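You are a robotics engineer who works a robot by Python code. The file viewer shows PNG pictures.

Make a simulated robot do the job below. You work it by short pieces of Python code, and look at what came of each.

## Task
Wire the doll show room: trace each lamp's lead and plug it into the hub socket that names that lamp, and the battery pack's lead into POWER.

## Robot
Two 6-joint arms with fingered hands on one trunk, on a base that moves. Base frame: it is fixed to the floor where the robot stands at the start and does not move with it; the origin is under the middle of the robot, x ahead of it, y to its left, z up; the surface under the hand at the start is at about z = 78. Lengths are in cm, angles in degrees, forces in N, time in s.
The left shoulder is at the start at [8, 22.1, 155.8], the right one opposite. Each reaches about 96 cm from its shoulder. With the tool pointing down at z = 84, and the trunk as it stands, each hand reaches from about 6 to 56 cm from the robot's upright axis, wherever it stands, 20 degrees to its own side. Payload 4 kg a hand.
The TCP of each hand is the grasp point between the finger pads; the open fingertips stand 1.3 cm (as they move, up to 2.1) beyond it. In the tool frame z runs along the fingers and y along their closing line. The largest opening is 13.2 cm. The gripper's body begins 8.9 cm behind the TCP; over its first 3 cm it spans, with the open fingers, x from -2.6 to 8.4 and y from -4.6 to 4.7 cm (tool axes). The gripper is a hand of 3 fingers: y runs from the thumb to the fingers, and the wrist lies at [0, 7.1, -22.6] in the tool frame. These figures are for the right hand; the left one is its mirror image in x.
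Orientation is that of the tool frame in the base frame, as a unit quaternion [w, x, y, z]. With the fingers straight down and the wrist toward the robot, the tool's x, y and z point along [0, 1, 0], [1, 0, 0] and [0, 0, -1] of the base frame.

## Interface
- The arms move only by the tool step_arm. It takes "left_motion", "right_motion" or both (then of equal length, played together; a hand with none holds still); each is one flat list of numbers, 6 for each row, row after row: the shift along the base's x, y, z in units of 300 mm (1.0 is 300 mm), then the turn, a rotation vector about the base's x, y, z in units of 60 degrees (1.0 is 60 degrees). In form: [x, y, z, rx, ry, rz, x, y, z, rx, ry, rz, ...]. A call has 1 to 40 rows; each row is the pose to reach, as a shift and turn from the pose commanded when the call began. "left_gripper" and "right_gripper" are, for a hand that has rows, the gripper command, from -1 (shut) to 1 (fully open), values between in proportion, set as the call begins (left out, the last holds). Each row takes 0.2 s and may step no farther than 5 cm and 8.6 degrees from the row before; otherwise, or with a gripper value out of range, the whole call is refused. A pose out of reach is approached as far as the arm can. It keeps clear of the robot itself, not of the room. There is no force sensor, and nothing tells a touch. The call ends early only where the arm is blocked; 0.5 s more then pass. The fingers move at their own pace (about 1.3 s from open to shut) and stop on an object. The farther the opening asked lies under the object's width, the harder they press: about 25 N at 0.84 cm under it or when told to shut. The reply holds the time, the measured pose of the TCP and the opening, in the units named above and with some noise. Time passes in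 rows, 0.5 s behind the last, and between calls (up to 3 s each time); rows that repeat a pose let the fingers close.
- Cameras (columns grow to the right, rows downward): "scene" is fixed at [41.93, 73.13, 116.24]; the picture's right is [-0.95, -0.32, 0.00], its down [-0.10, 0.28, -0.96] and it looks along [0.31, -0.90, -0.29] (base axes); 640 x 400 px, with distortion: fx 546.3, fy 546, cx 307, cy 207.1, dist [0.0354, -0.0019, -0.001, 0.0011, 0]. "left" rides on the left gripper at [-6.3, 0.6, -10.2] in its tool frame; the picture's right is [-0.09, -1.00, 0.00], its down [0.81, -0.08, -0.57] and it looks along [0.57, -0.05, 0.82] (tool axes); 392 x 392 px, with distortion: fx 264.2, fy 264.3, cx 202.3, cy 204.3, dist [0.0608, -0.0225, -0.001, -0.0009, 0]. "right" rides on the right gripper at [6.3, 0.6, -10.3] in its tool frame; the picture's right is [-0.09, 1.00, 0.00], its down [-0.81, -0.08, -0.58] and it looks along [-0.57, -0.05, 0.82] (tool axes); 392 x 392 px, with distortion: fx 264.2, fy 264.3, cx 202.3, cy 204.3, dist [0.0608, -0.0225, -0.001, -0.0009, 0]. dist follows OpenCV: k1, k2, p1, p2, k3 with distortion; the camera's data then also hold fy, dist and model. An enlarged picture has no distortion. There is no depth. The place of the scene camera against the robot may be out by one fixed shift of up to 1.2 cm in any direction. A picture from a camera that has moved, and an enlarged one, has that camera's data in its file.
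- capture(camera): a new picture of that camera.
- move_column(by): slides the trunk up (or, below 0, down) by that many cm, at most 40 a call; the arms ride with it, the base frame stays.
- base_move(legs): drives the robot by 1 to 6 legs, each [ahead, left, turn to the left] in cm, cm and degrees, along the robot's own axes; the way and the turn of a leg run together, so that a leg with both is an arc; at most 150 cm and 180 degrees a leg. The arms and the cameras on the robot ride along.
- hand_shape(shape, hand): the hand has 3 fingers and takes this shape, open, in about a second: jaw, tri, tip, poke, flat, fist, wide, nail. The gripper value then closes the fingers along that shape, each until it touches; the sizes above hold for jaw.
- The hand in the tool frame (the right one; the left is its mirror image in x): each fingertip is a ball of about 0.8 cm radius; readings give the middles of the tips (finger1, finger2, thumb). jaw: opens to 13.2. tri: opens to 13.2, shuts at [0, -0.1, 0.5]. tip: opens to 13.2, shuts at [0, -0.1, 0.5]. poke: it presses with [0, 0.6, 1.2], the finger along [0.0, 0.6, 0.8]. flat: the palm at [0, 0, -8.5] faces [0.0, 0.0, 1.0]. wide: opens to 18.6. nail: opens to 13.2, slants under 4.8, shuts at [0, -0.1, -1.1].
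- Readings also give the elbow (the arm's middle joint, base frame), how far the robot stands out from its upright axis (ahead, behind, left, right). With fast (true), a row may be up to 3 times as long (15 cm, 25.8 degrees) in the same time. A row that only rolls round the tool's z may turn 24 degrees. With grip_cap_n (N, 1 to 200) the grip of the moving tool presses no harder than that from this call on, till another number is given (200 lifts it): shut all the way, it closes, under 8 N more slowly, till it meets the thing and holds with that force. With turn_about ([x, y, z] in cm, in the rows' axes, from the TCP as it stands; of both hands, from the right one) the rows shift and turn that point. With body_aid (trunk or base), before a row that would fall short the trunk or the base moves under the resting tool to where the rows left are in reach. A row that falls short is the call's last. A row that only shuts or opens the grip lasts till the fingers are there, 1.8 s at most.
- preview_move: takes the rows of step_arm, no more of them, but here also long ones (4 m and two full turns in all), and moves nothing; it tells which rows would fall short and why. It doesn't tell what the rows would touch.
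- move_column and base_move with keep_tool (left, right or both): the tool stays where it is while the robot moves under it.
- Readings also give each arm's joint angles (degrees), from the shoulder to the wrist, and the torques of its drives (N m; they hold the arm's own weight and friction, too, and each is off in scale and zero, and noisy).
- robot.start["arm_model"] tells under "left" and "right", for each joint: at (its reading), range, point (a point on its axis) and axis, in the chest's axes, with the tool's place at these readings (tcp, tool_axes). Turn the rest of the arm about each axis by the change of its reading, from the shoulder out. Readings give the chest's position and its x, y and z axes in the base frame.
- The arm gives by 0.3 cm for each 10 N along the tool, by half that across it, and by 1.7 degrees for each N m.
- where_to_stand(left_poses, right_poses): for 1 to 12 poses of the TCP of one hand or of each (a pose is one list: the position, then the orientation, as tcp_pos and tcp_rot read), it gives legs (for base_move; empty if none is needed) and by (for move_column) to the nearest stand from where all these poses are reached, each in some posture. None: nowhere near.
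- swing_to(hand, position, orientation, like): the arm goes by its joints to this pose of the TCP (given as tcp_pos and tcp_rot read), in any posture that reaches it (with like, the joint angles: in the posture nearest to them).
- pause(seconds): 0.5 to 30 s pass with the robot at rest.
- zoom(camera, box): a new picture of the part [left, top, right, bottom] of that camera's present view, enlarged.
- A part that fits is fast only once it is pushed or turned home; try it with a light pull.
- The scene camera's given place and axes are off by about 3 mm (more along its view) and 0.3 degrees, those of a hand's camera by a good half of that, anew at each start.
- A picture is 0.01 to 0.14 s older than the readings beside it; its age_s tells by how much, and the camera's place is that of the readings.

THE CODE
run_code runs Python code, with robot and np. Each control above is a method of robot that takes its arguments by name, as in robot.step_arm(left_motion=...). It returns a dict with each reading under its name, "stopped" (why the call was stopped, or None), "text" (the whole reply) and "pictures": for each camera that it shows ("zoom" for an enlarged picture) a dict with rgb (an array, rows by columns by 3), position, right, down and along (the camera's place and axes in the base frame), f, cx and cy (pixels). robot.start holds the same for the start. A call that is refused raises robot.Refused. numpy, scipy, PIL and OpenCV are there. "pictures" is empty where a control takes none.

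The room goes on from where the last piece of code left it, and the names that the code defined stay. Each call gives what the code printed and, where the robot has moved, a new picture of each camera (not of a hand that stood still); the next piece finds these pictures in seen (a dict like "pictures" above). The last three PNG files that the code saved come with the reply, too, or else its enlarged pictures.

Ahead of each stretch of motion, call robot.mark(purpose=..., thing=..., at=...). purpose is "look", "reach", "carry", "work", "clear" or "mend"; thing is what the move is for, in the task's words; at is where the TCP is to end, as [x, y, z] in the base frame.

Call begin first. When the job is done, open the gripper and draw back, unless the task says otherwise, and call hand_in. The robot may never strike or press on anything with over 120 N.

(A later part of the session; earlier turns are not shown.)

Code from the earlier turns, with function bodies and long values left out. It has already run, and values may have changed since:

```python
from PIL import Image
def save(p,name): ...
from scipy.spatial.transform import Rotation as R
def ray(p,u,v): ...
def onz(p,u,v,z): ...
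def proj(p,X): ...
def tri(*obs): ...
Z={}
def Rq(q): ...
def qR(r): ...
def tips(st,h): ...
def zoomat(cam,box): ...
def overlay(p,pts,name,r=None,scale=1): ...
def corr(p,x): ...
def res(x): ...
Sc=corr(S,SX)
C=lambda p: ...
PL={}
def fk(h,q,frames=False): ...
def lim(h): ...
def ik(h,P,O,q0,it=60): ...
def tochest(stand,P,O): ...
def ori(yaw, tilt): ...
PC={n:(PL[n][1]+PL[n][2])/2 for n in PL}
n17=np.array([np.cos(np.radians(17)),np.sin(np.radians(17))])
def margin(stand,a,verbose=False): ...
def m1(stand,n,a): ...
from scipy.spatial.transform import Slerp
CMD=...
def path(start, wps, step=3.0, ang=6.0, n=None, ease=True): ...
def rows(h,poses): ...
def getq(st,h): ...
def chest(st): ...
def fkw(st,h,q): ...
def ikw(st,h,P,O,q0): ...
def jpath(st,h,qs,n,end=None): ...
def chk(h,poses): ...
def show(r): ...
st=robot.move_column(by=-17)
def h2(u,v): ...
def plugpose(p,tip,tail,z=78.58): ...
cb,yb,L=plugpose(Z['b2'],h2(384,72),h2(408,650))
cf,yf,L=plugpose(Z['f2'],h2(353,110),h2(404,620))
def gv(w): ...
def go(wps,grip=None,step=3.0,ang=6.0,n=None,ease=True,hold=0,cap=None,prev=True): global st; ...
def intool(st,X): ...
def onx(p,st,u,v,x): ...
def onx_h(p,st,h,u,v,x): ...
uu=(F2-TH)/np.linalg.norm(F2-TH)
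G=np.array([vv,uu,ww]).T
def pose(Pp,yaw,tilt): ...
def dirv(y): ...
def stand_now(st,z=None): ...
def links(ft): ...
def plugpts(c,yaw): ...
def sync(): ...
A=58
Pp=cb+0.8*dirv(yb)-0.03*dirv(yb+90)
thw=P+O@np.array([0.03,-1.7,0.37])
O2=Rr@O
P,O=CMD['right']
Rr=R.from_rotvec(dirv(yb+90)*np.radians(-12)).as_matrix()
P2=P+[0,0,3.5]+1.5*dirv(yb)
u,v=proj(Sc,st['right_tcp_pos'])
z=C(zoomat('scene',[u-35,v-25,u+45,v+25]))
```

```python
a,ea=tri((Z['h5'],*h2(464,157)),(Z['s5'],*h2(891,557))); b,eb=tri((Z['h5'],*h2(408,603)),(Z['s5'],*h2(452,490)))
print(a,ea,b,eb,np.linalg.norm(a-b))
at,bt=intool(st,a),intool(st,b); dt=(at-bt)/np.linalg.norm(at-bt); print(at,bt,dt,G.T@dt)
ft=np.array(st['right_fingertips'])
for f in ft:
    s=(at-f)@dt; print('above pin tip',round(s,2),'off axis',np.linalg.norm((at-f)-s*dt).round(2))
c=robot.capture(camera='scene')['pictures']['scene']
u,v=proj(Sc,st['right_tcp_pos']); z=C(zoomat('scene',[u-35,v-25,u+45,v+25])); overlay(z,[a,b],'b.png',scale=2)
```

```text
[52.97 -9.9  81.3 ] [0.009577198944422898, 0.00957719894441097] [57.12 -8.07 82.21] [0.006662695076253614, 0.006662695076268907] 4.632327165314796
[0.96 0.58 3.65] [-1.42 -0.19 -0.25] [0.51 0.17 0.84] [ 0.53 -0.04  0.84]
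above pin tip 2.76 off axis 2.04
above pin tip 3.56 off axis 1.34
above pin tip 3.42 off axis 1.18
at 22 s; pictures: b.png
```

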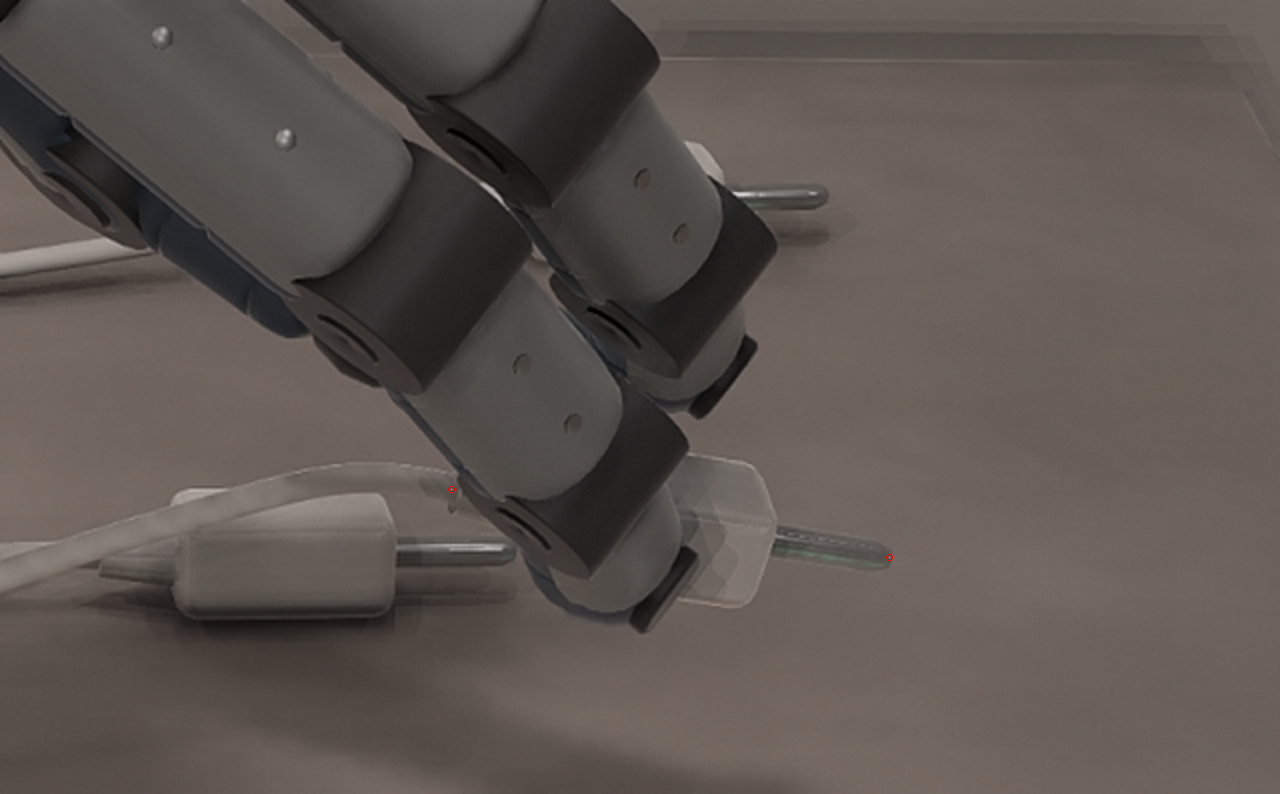

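```python
SOCK=dict(ceil=np.array([79.0,5.26,80.4]),batt=np.array([80.07,1.72,80.4]),floor=np.array([81.17,-1.84,80.4]),mirror=np.array([82.27,-5.41,80.4]))
def ins_ori(dt,yaw,lean=0):
    u=uu-dt*(uu@dt); u/=np.linalg.norm(u)
    Tt=np.array([dt,u,np.cross(dt,u)]).T
    d=np.array([0,0,-1.]); w=dirv(yaw+90)
    Tw=np.array([d,w,np.cross(d,w)]).T
    return R.from_rotvec(w*np.radians(lean)).as_matrix()@Tw@Tt.T
def attip(X,O): return np.array(X,float)-O@at,O
def spline(start,wps,k=30):
    from scipy.interpolate import CubicSpline
    Ps=np.array([start[0]]+[w[0] for w in wps]); Os=[start[1]]+[w[1] for w in wps]
    L=[max(np.linalg.norm(Ps[i+1]-Ps[i])/3,np.degrees(R.from_matrix(Os[i+1]@Os[i].T).magnitude())/6) for i in range(len(wps))]
    s=np.r_[0,np.cumsum(L)]; cs=CubicSpline(s,Ps,bc_type='natural'); sl=Slerp(s,R.from_matrix(np.array(Os)))
    return [(cs(x),sl(min(x,s[-1])).as_matrix()) for x in np.linspace(0,s[-1],k+1)[1:]]
Oi=ins_ori(dt,17)
wps=[attip([61,-2,83.5],ins_ori(dt,19,30)),attip([71,1.5,83.5],ins_ori(dt,17,5)),attip(SOCK['batt']+[0,0,2.0],Oi)]
sp=spline(CMD['right'],wps)
q=getq(st,'right')
for P,O in sp[2::3]:
    q,e=ikw(st,'right',P,O,q); print(P,P+O@at,q.round(0),round(e,1))
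robot.mark(purpose='carry',thing="battery pack's plug",at=[float(x) for x in wps[-1][0]])
go(sp,step=2.2,ang=6)
def look(tag,S_):
    P=np.array(st['right_tcp_pos']);O=Rq(st['right_tcp_rot']).as_matrix()
    X=P+O@at
    u,v=proj(Sc,(X+S_)/2+[0,0,1]); zs=C(zoomat('scene',[u-45,v-30,u+45,v+30])); overlay(zs,[X,S_],'b.png',scale=2)
    rc=robot.capture(camera='right')['pictures']['right']
    u,v=proj(rc,(X+S_)/2); zh=zoomat('right',[u-45,v-45,u+45,v+45]); overlay(zh,[X,S_],'a.png',scale=2)
    Z[tag+'s']=zs;Z[tag+'h']=zh; Z[tag+'st']=st
    print('pred tip',X,'px hand',(proj(zh,X)+.5)*2-.5,(proj(zh,S_)+.5)*2-.5,'scene',(proj(zs,X)+.5)*2-.5,(proj(zs,S_)+.5)*2-.5)
look('b6',SOCK['batt'])
```

```text
[56.68 -7.56 83.99] [53.75 -8.49 81.73] [  17.   16.   79.  -41.  -98. -148.] 0.0
[57.4  -6.33 84.92] [54.82 -7.07 82.2 ] [  17.   13.   88.  -37.  -97. -146.] 0.0
[58.35 -5.09 85.77] [56.18 -5.61 82.67] [  17.   10.   96.  -33.  -94. -143.] 0.0
[59.63 -3.81 86.49] [57.92 -4.09 83.08] [  18.    7.  101.  -29.  -89. -139.] 0.0
[61.36 -2.5  87.04] [60.16 -2.52 83.42] [  18.    5.  105.  -26.  -84. -135.] 0.0
[63.65 -1.16 87.38] [62.99 -0.96 83.62] [  18.    3.  106.  -24.  -76. -129.] 0.0
[66.57  0.06 87.47] [66.49  0.45 83.67] [  18.    3.  105.  -24.  -67. -123.] 0.0
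[70.19  0.88 87.26] [70.69  1.45 83.52] [  18.    3.  101.  -25.  -57. -116.] 0.0
[74.51  1.14 86.75] [75.2   1.76 83.05] [  18.    8.   93.  -26.  -51. -113.] 0.0
[79.22  1.04 86.06] [80.07  1.72 82.4 ] [  18.   14.   83.  -28.  -45. -109.] 0.0
t 27.0 stopped None tcp [79.38  1.11 85.88] err [ 0.16  0.07 -0.18] [-0.03  0.02  0.18] w 0.25 q [  18.7   13.6   83.5  -27.1  -45.1 -110.1] tq [-0.21, 11.89, 0.14, 5.56, -0.24, 1.14, -0.01] chest z 138.96
pred tip [80.22  1.79 82.22] px hand [373.57 512.15] [409.8  269.41] scene [632.67 404.54] [654.01 544.47]
at 27 s; pictures: scene, right, b.png, a.png
```

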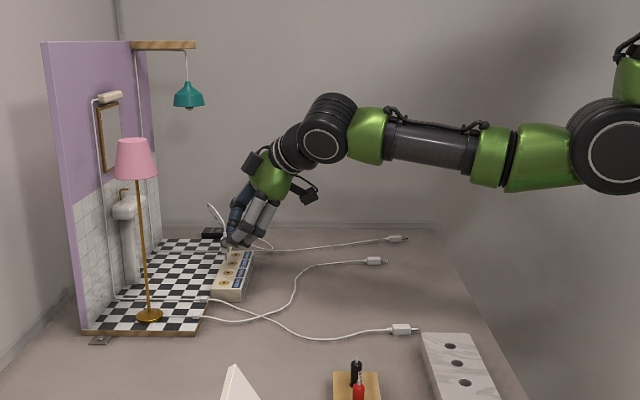

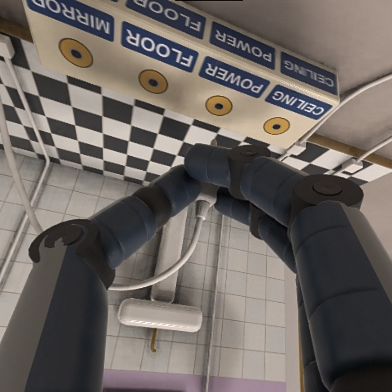

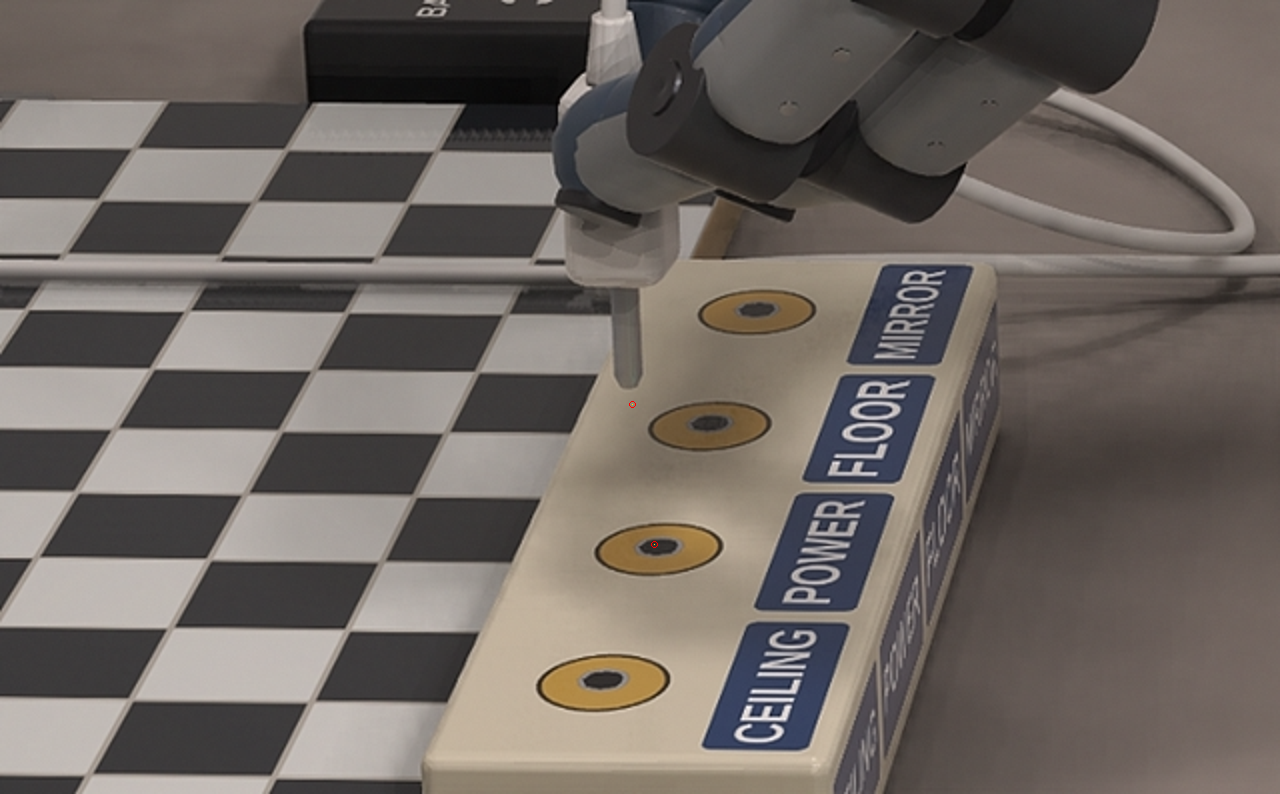

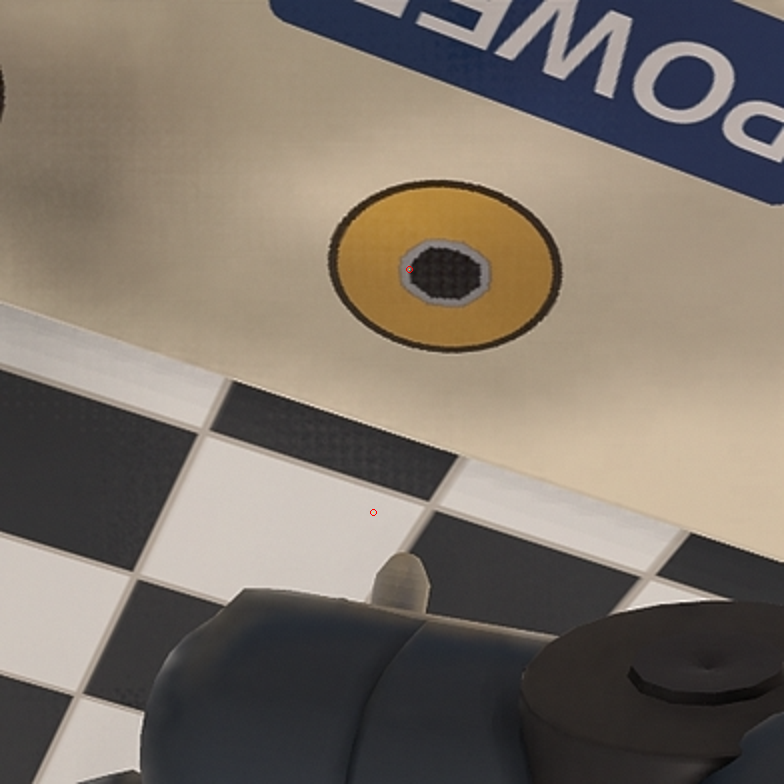

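```python
zs,zh=Z['b6s'],Z['b6h']
a,ea=tri((zh,*h2(404,560)),(zs,*h2(628,388))); s,es=tri((zh,*h2(445,272)),(zs,*h2(659,547)))
print(a,ea,s,es,s-a)
z2=zoomat('right',[165,125,255,235]); overlay(z2,[a],'a.png',scale=2)
print(z2['position'],zh['position'],seen['right']['position'])
z3=zoomat('scene',[180,190,300,270]); overlay(C(z3),[a],'b.png',scale=2)
```

```text
[80.15  2.01 82.52] [0.01472981797879648, 0.014729817978815354] [79.91  1.88 80.45] [0.01800635482568295, 0.018006354825650498] [-0.24 -0.13 -2.07]
[70.29 -4.63 91.34] [70.29 -4.63 91.34] [70.29 -4.63 91.34]
at 27 s; pictures: a.png, b.png
```

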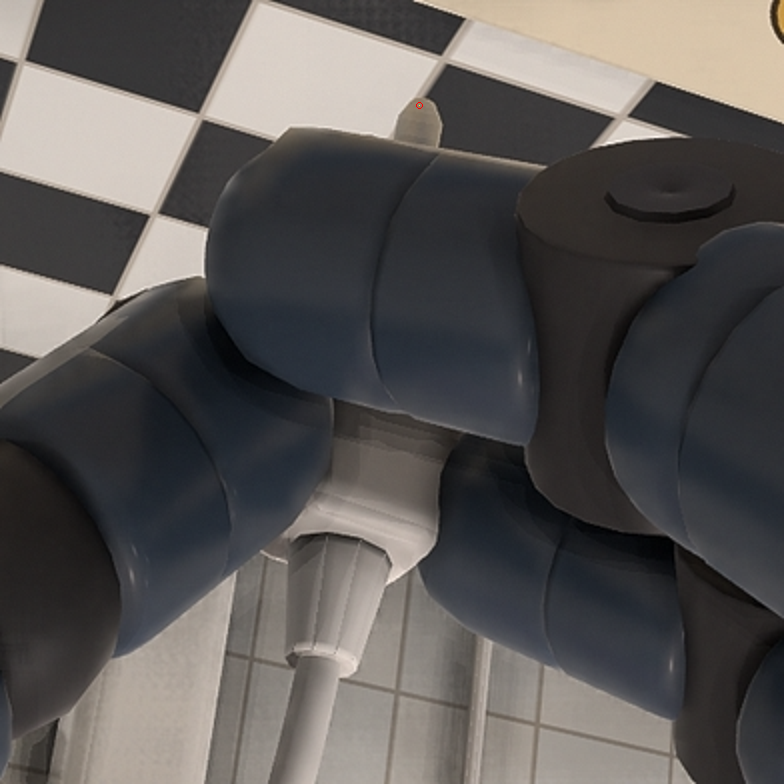

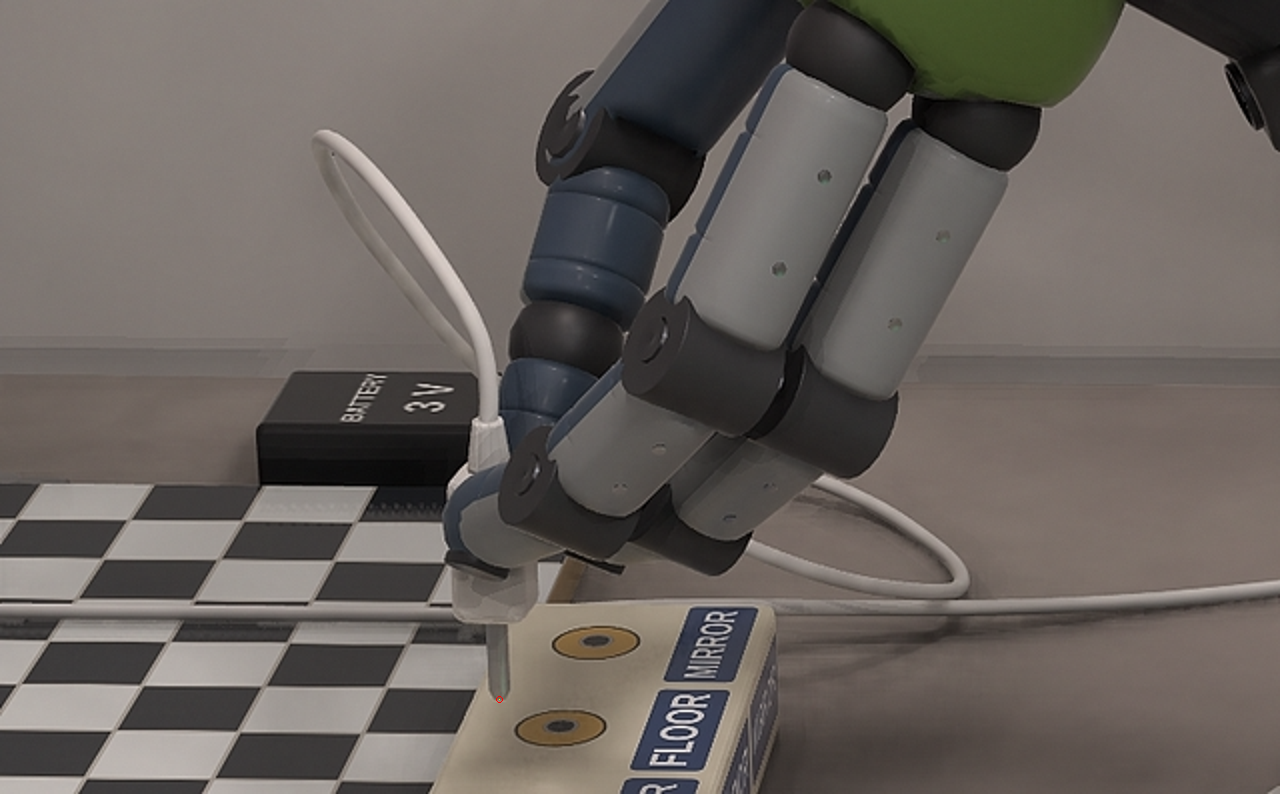

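```python
b,eb=tri((z2,*h2(322,658)),(C(z3),*h2(487,420))); print(b,eb,np.linalg.norm(a-b),(a-b)/np.linalg.norm(a-b))
def align(a,b,s,h,frac=1.0):
    # a: pin tip, b: tail end, s: hole, all seen in one pair of pictures; returns pose with tip h above hole and plug upright
    global at
    P,O=CMD['right']; Pm=np.array(st['right_tcp_pos'])
    at=intool(st,a)
    if b is not None:
        d=(a-b)/np.linalg.norm(a-b); ax=np.cross(d,[0,0,-1.]); Rr=R.from_rotvec(ax*frac).as_matrix()
    else: Rr=np.eye(3)
    lever=a-Pm
    return P+(s+[0,0,h]-a)+lever-Rr@lever,Rr@O
P,O=align(a,b,s,0.35)
robot.mark(purpose='carry',thing="battery pack's plug",at=[float(x) for x in P])
go([(P,O)],n=3,hold=1)
look('b7',s)
```

```text
[80.22  1.8  87.1 ] [0.040114165323015816, 0.04011416532303567] 4.584366636885616 [-0.01  0.04 -1.  ]
t 28.0 stopped None tcp [79.13  1.06 84.27] err [ 0.2  -0.01 -0.1 ] [0.17 0.16 0.23] w 0.25 q [  17.7   12.8   81.6  -32.   -42.5 -106.7] tq [-0.96, 10.99, 0.01, 5.63, -0.28, 1.07, -0.06] chest z 138.96
pred tip [79.94  1.82 80.88] px hand [382.53 415.78] [402.45 362.94] scene [642.39 456.53] [644.11 492.32]
at 28 s; pictures: scene, right, b.png, a.png
```

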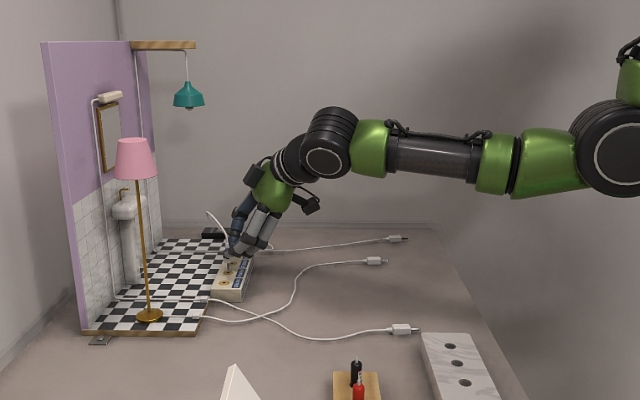

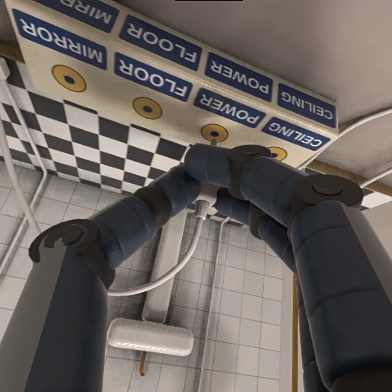

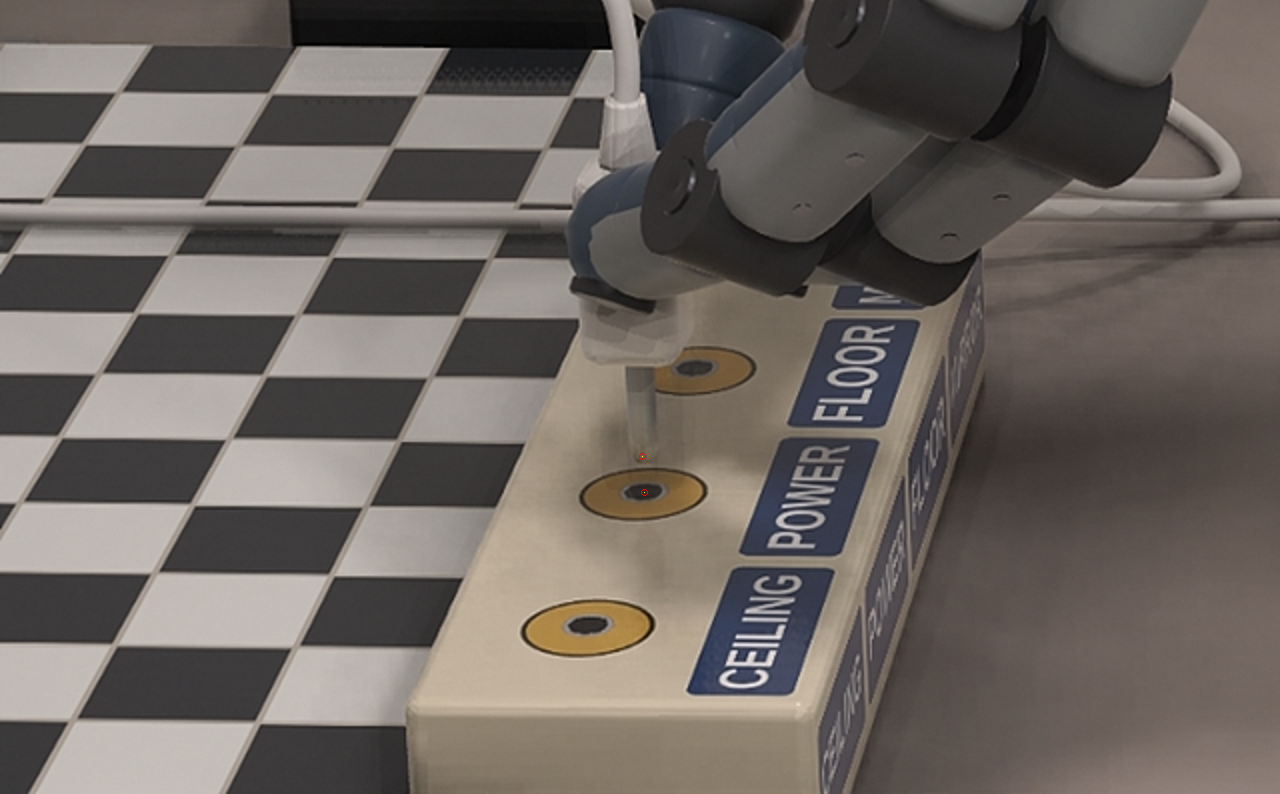

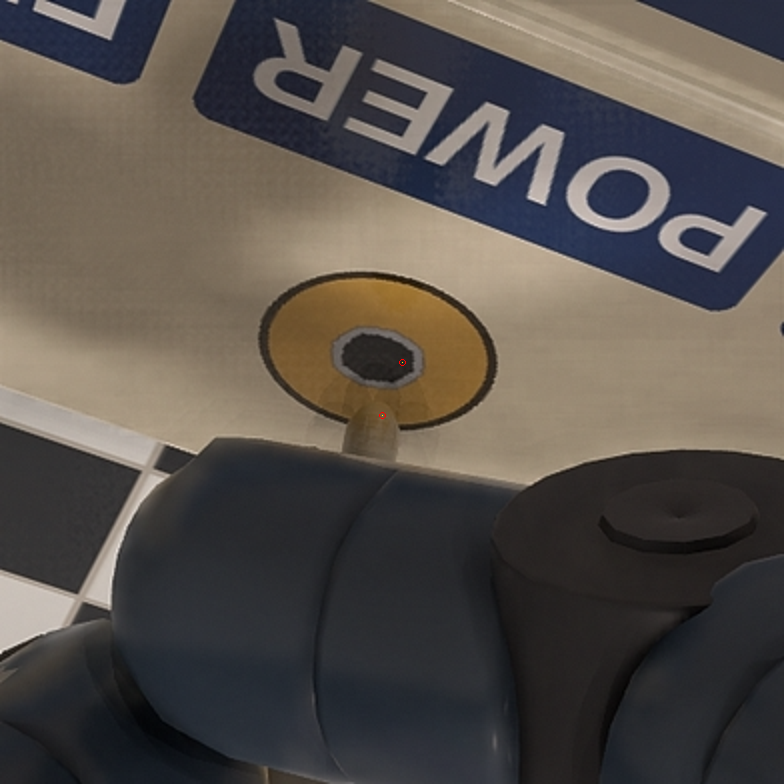

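```python
zs,zh=Z['b7s'],Z['b7h']
a,ea=tri((zh,*h2(374,408)),(zs,*h2(644,462))); s,es=tri((zh,*h2(378,357)),(zs,*h2(643,492)))
print(a,ea,s,es,s-a)
P1,O=align(a,None,s,0.1); P2=P1+[0,0,-0.8]
robot.mark(purpose='work',thing="battery pack's plug into POWER",at=[float(x) for x in P2])
print(st['right_joint torques'])
go([(P1,O),(P2,O)],n=4,ease=False,hold=1)
print(st['right_fingertips'])
look('b8',s)
```

```text
[79.97  1.77 80.81] [0.02179895693855261, 0.021798956938530137] [80.01  1.76 80.41] [0.01572283532922406, 0.015722835329225564] [ 0.04 -0.02 -0.41]
[-0.96, 10.99, 0.01, 5.63, -0.28, 1.07, -0.06]
t 29.7 stopped None tcp [79.04  1.04 83.51] err [ 0.07 -0.01  0.24] [ 0.19 -0.22  0.24] w 0.19 q [  17.9   13.    79.6  -33.   -40.8 -105.3] tq [-0.7, 10.08, 0.19, 4.5, -0.14, 0.51, -0.2] chest z 138.96
[[1.28, -0.18, 0.07], [-1.17, 1.1, 0.42], [-0.13, -0.79, 0.31]]
pred tip [79.9   1.76 80.06] px hand [401.08 362.46] [383.08 415.75] scene [648.09 488.03] [638.71 460.22]
at 30 s; pictures: scene, right, b.png, a.png
```

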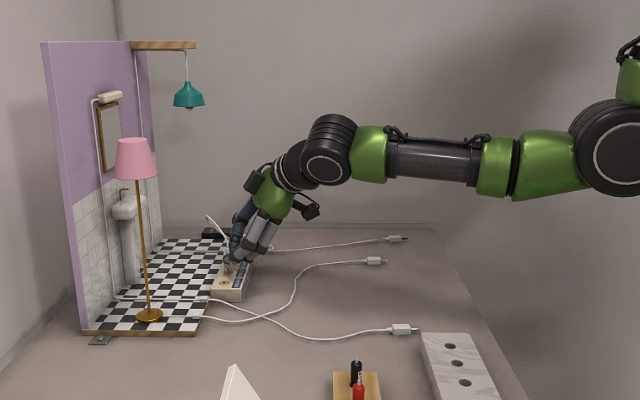

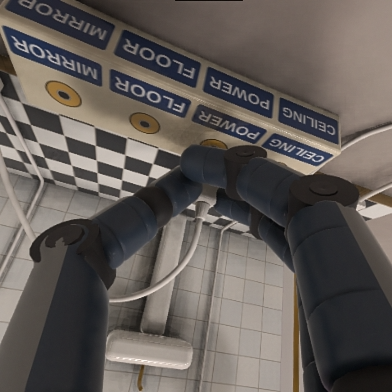

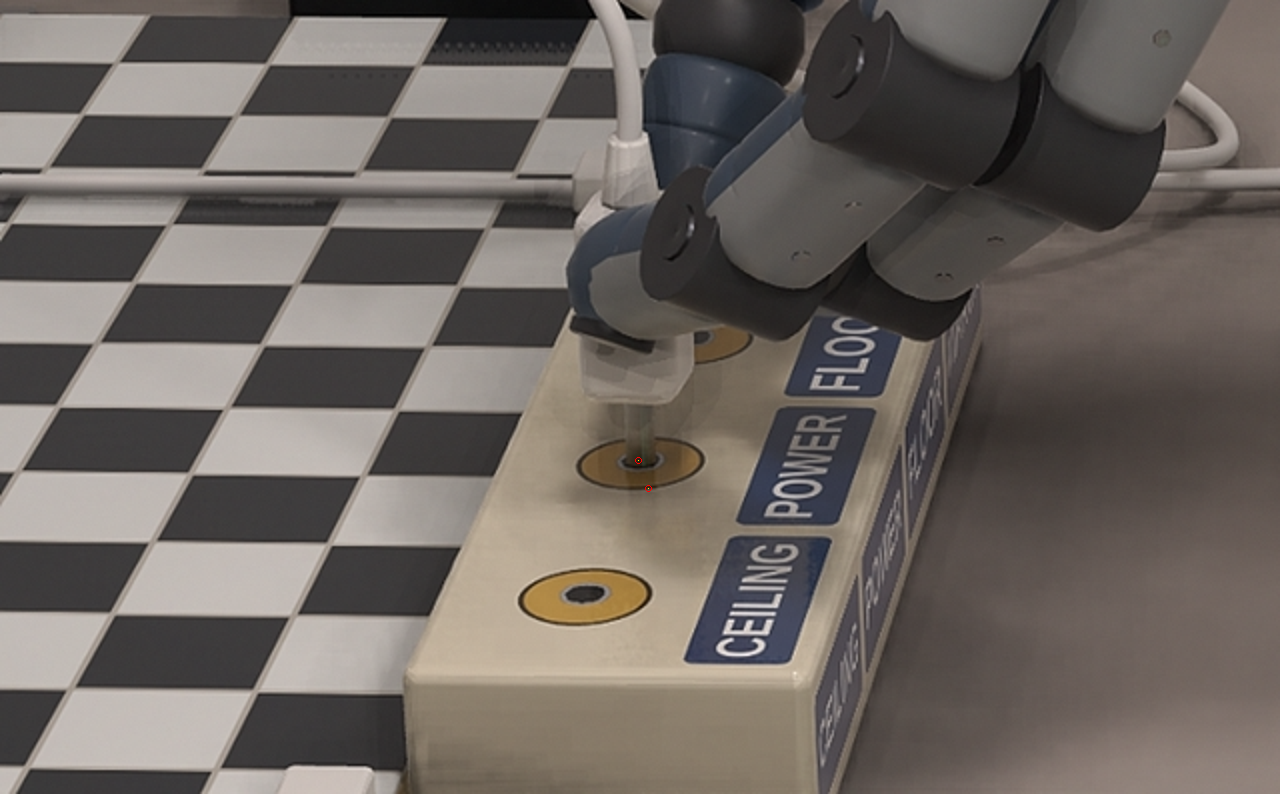

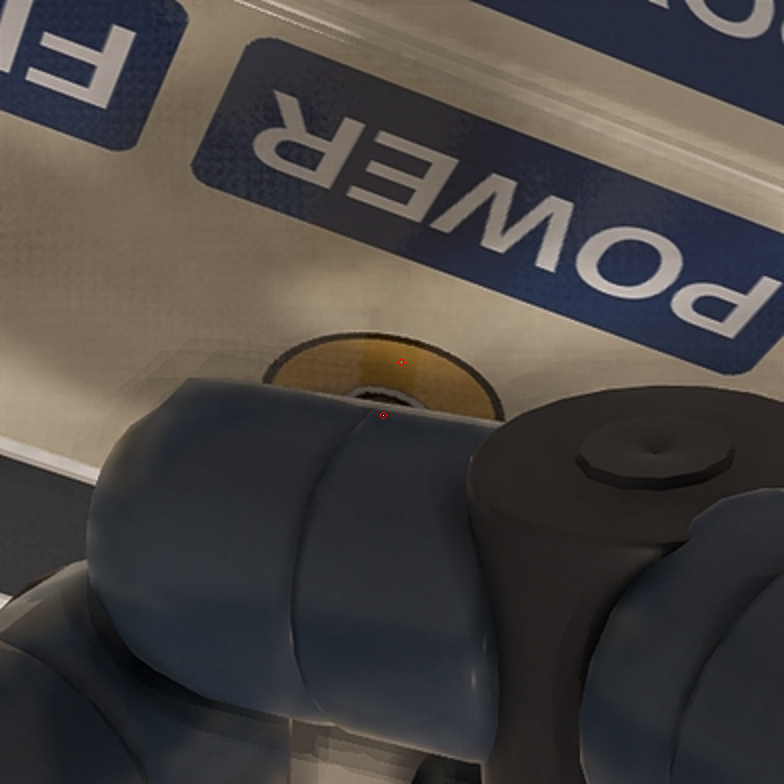

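```python
P,O=CMD['right']; P2=P+[0,0,-1.2]
robot.mark(purpose='work',thing="battery pack's plug into POWER",at=[float(x) for x in P2])
go([(P2,O)],n=4,ease=False,hold=1)
print(st['right_fingertips'])
zs=C(zoomat('scene',[200,235,270,290])); overlay(zs,[],'b.png',scale=2)
```

```text
t 31.1 stopped None tcp [79.04  1.03 82.46] err [ 0.07 -0.02  0.39] [ 0.22 -0.22  0.14] w 0.16 q [  17.9   13.    77.8  -34.1  -39.2 -103.8] tq [-0.58, 8.37, 0.09, 2.72, -0.27, -0.16, -0.35] chest z 138.9
[[1.28, -0.18, 0.07], [-1.17, 1.1, 0.42], [-0.13, -0.79, 0.31]]
at 31 s; pictures: scene, right, b.png
```

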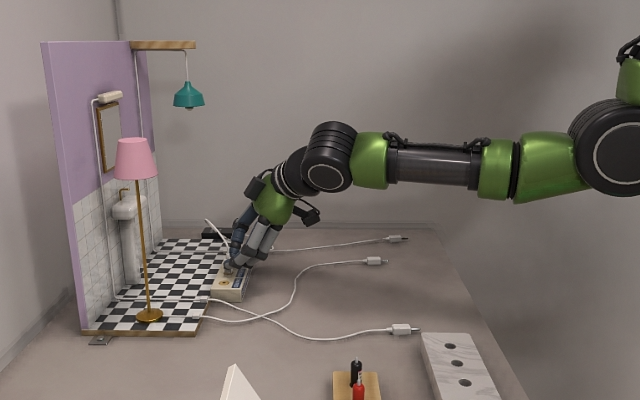

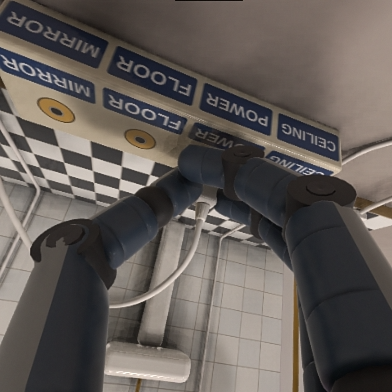

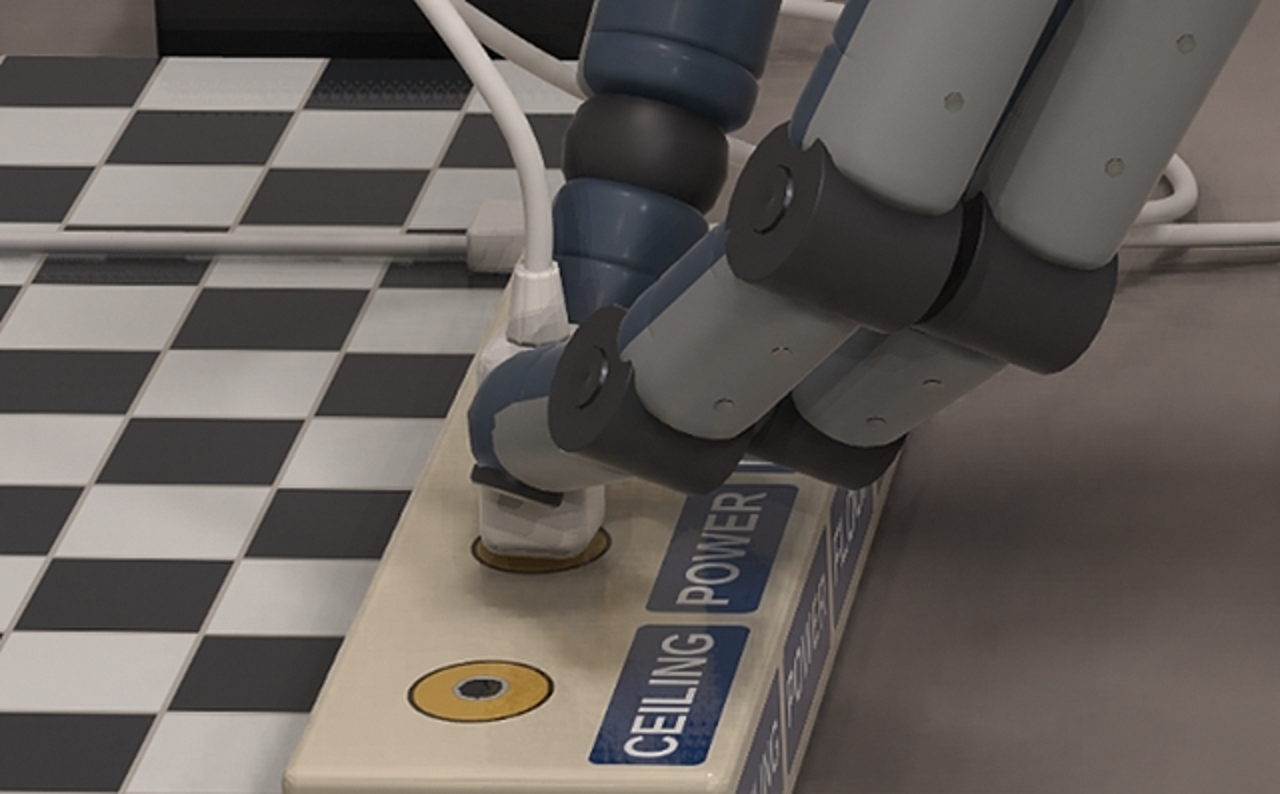

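```python
zs0=zoomat('scene',[212,248,248,288])
P,O=CMD['right']; P2=P+[0,0,-0.3]
robot.mark(purpose='work',thing="battery pack's plug into POWER",at=[float(x) for x in P2])
go([(P2,O)],n=2,ease=False,hold=1)
print(st['right_fingertips'])
zs1=zoomat('scene',[212,248,248,288])
def side(ps,name,crop=(130,0,510,397),sc=2):
    ims=[Image.fromarray(p['rgb']).crop(crop) for p in ps]; w,h=ims[0].size
    im=Image.new('RGB',(w*len(ims),h))
    for i,x in enumerate(ims): im.paste(x,(i*w,0))
    im.resize((im.width*sc,im.height*sc),Image.BICUBIC).save(name)
side([zs0,zs1],'b.png')
```

```text
t 31.7 stopped None tcp [79.04  1.05 82.43] err [ 0.07 -0.    0.66] [ 0.23 -0.32  0.24] w 0.16 q [  17.9   13.1   77.6  -34.3  -38.9 -103.5] tq [-0.27, 7.07, 0.2, 1.92, -0.28, -0.75, -0.53] chest z 138.94
[[1.28, -0.18, 0.07], [-1.17, 1.1, 0.42], [-0.13, -0.79, 0.31]]
at 32 s; pictures: scene, b.png
```

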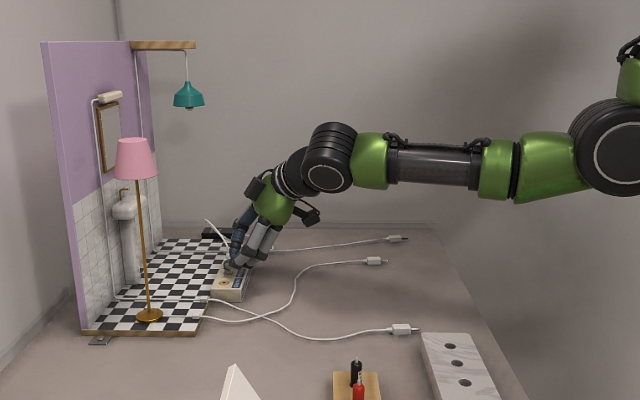

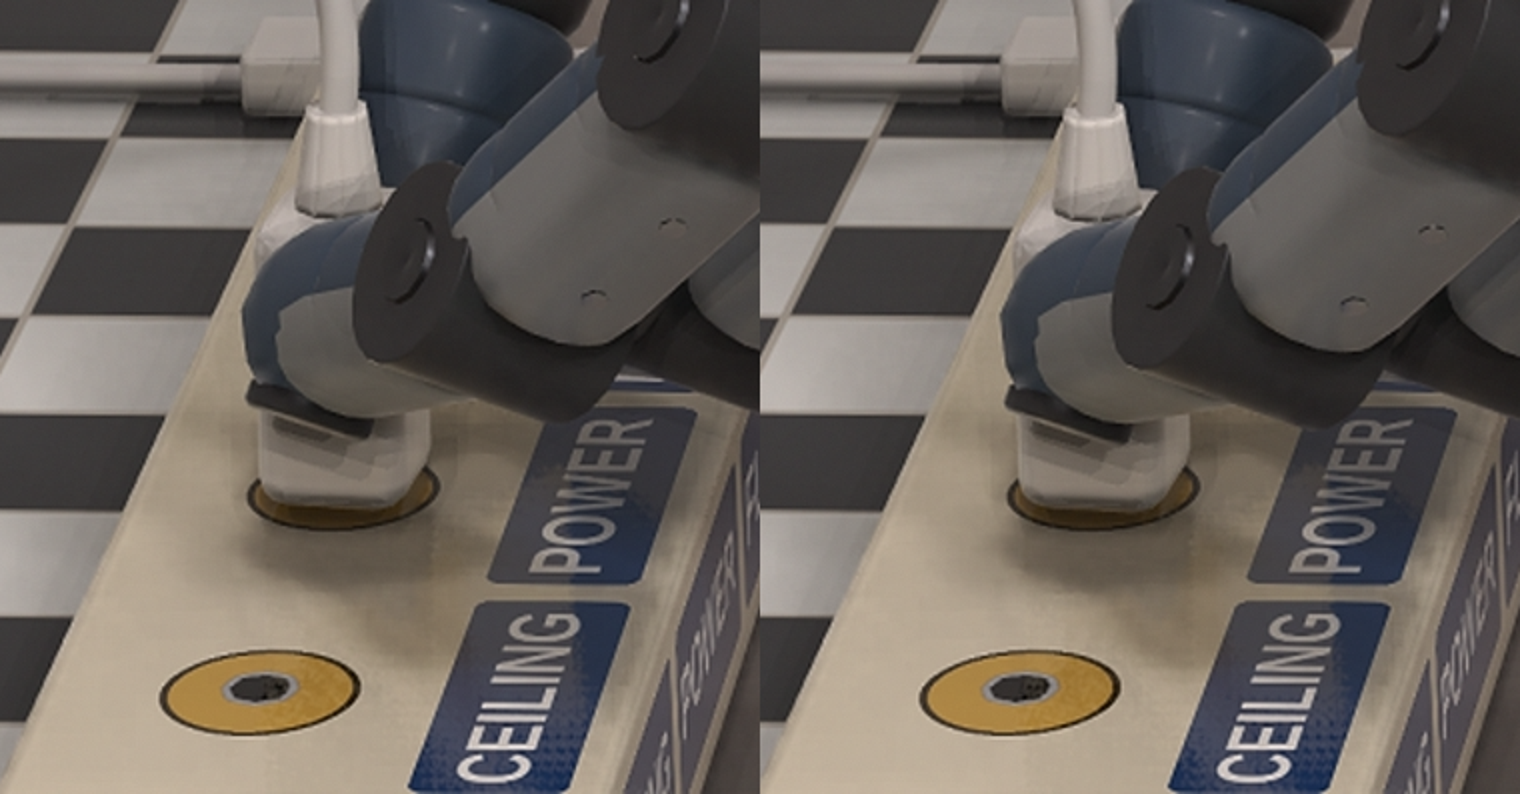

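```python
def height_over(p,u,v,s):
    o,d=ray(p,u,v); t=((s-o)[:2]@d[:2])/(d[:2]@d[:2]); X=o+t*d; return X-s
zc1=C(zs1)
s0=onz(zc1,130+(1103-760)/2,496/2,80.4); print('ring',s0)
print('tail end',height_over(zc1,130+(1094-760)/2,113/2,s0),'relief base',height_over(zc1,130+(1097-760)/2,205/2,s0))
print('tips',tips(st,'right'))
# same measure on the hovering plug: tip to tail end
zz=Z['b7s']; s7=onz(zz,*h2(643,494),80.4)
print(height_over(zz,*h2(644,462),s7),height_over(zz,*h2(642,358),s7),height_over(zz,*h2(626,100),s7))
```

```text
ring [79.91  1.91 80.4 ]
tail end [-0.07 -0.04  3.26] relief base [-0.06 -0.03  2.49]
tips [[78.44  0.11 81.77]
 [79.23  2.7  82.43]
 [79.78  0.61 82.4 ]]
[-0.03 -0.01  0.41] [-0.06 -0.03  1.75] [-0.03 -0.02  5.02]
at 32 s; pictures: none, as the robot has not moved
```

```python
P,O=CMD['right']; Phome=P.copy(); P2=P+[0,0,0.9]
robot.mark(purpose='work',thing="battery pack's plug, light pull",at=[float(x) for x in P2])
go([(P2,O)],n=2,ease=False,hold=1)
zs2=zoomat('scene',[212,248,248,288]); side([zs1,zs2],'b.png')
```

```text
t 32.7 stopped None tcp [79.12  1.04 82.47] err [ 0.15 -0.01 -0.2 ] [0.04 0.12 0.3 ] w 0.17 q [  17.8   13.    78.3  -33.8  -39.9 -104.4] tq [-0.2, 12.4, -0.05, 6.46, -0.48, 0.96, -0.1] chest z 138.95
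at 33 s; pictures: scene, b.png
```

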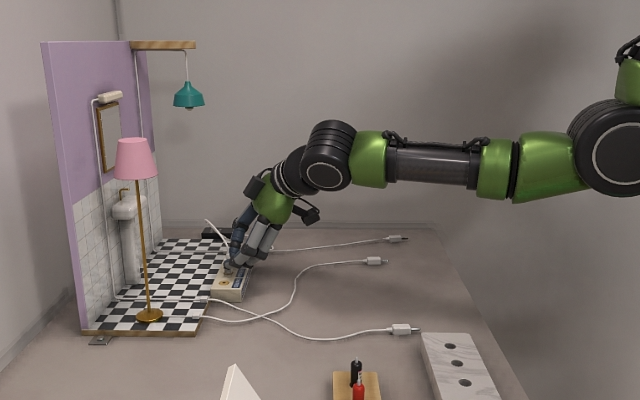

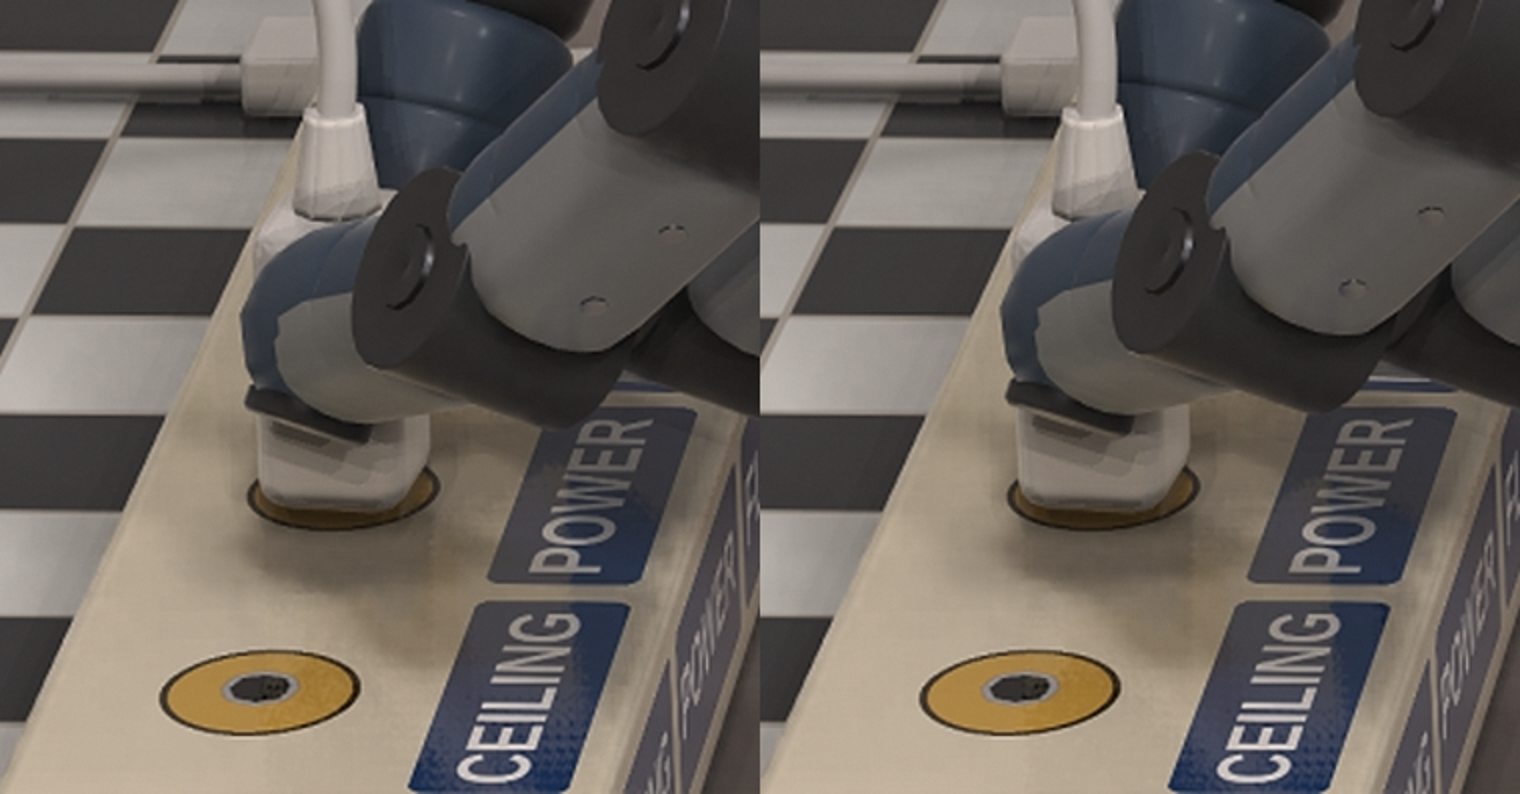

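```python
def grasp_pose(c,yaw,a=57,p=0.7,z=78.97):
    Pp=np.array(c)+p*dirv(yaw)-0.03*dirv(yaw+90); Pp[2]=z
    P,O=pose(Pp,yaw,a); thw=P+O@np.array([0.03,-1.7,0.37])
    Rr=R.from_rotvec(dirv(yaw)*np.radians(-5)).as_matrix()
    return thw+Rr@(P-thw),Rr@O
P,O=CMD['right']
back=-dirv(17)
w1=(P+[0,0,0.7]+0.4*back+0.1*dirv(107),O); w2=(P+[0,0,2.5]+3.5*back,O)
robot.mark(purpose='clear',thing="battery pack's plug",at=[float(x) for x in w2[0]])
go([w1,w2],grip=gv(1.8),n=4,step=1.2)
Pg,Og=grasp_pose(cf,yf)
DZ=6.0
hov=(Pg+[0,0,DZ+1.6],Og)
mid=(np.array([66,-7,88.5]),Slerp([0,1],R.from_matrix([O,Og]))(0.45).as_matrix())
sp=spline(CMD['right'],[mid,hov])
q=getq(st,'right')
for P_,O_ in sp[2::3]:
    q,e=ikw(st,'right',P_,O_,q); print(P_,q.round(0),round(e,1))
robot.mark(purpose='reach',thing="floor lamp's plug",at=[float(x) for x in hov[0]])
go(sp,step=3,ang=7)
```

```text
t 34.1 stopped None tcp [75.76  0.04 85.14] err [ 0.14  0.01 -0.03] [-0.02 -0.05  0.31] w 1.85 q [  19.     7.5   89.8  -29.2  -44.4 -110.5] tq [-0.61, 9.53, 0.14, 6.04, -0.05, 0.89, -0.13] chest z 138.88
[73.22 -1.58 86.12] [  19.    9.   93.  -27.  -56. -119.] 0.0
[70.91 -3.17 87.01] [  20.   10.   95.  -26.  -66. -126.] 0.0
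[68.75 -4.74 87.76] [  20.   12.   96.  -27.  -75. -132.] 0.0
[66.84 -6.26 88.32] [  21.   15.   94.  -29.  -82. -138.] 0.0
[65.25 -7.73 88.61] [  21.   17.   91.  -32.  -88. -143.] 0.0
[63.99 -9.14 88.64] [  21.   20.   85.  -35.  -93. -147.] 0.0
[ 62.99 -10.5   88.45] [  21.   23.   78.  -39.  -96. -150.] 0.0
[ 62.2  -11.84  88.09] [  21.   27.   69.  -42.  -98. -152.] 0.0
[ 61.54 -13.15  87.63] [  22.   31.   58.  -46.  -98. -153.] 0.0
[ 60.94 -14.45  87.12] [  22.   37.   43.  -49.  -98. -153.] 0.0
t 37.9 stopped None tcp [ 61.13 -14.57  87.23] err [ 0.19 -0.12  0.11] [0.18 0.24 0.16] w 1.84 q [  22.2   35.8   45.4  -49.2  -98.2 -153.8] tq [-0.81, 15.38, 0.24, 4.82, -0.79, -0.34, -0.33] chest z 138.89
at 38 s; pictures: scene, right
```

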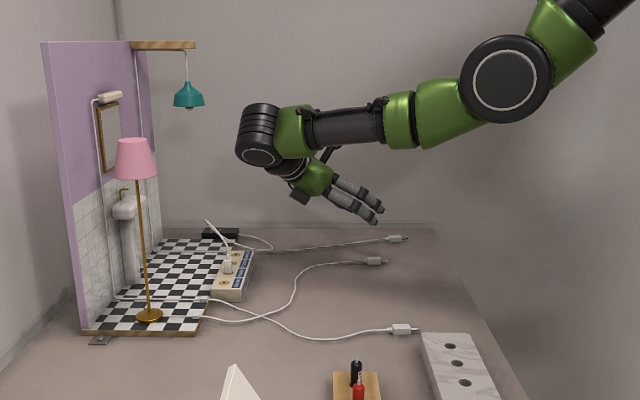

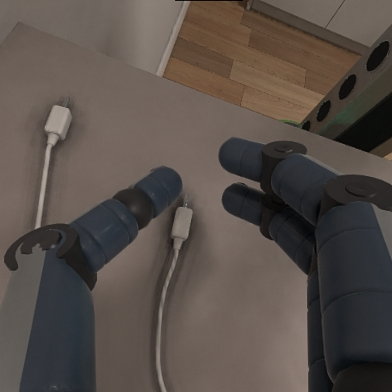

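```python
z=C(zoomat('scene',[185,205,305,305])); overlay(z,[],'b.png',scale=2)
R9=seen['right']; u,v=proj(R9,PC['ceil']); Z['c9']=zoomat('right',[u-40,v-40,u+40,v+40]); overlay(Z['c9'],PL['ceil'],'c.png',scale=2)
left0=np.array(st['left_tcp_pos']); print('left',left0, left0[:2]@n17)
robot.mark(purpose='reach',thing="floor lamp's plug",at=[float(x) for x in Pg+[0,0,1.6]])
st=robot.move_column(by=-DZ); show(st)
CMD['right']=(CMD['right'][0]-[0,0,DZ],CMD['right'][1]); print(np.array(st['right_tcp_pos'])-CMD['right'][0])
z=zoomat('right',[130,110,270,250]); overlay(z,plugpts(cf,yf),'a.png',scale=2); Z['f10']=z
```

```text
left [15.43 49.49 83.81] 29.22525805123788
{'stopped': None, 'time': 39.3, 'right_tcp_pos': [61.15, -14.5, 81.12], 'right_tcp_rot': [-0.477, -0.319, 0.819, 0.005], 'right_grip_width': 1.84, 'right_fingertips': [[1.18, 1.51, 0.52], [-1.11, 1.72, 0.53], [0.02, -1.75, 0.39]], 'right_joint angles': [22.2, 35.8, 0.0, 45.2, -49.2, -98.0, -153.7], 'right_joint torques': [-0.92, 16.04, 0.16, 4.55, -0.63, -0.37, -0.23], 'robot x, y, heading': [1.52, 18.12, 19.8], 'chest position': [2.0, 18.14, 133.09]}
[ 0.21 -0.05  0.  ]
at 39 s; pictures: scene, right, left, b.png, c.png, a.png
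```

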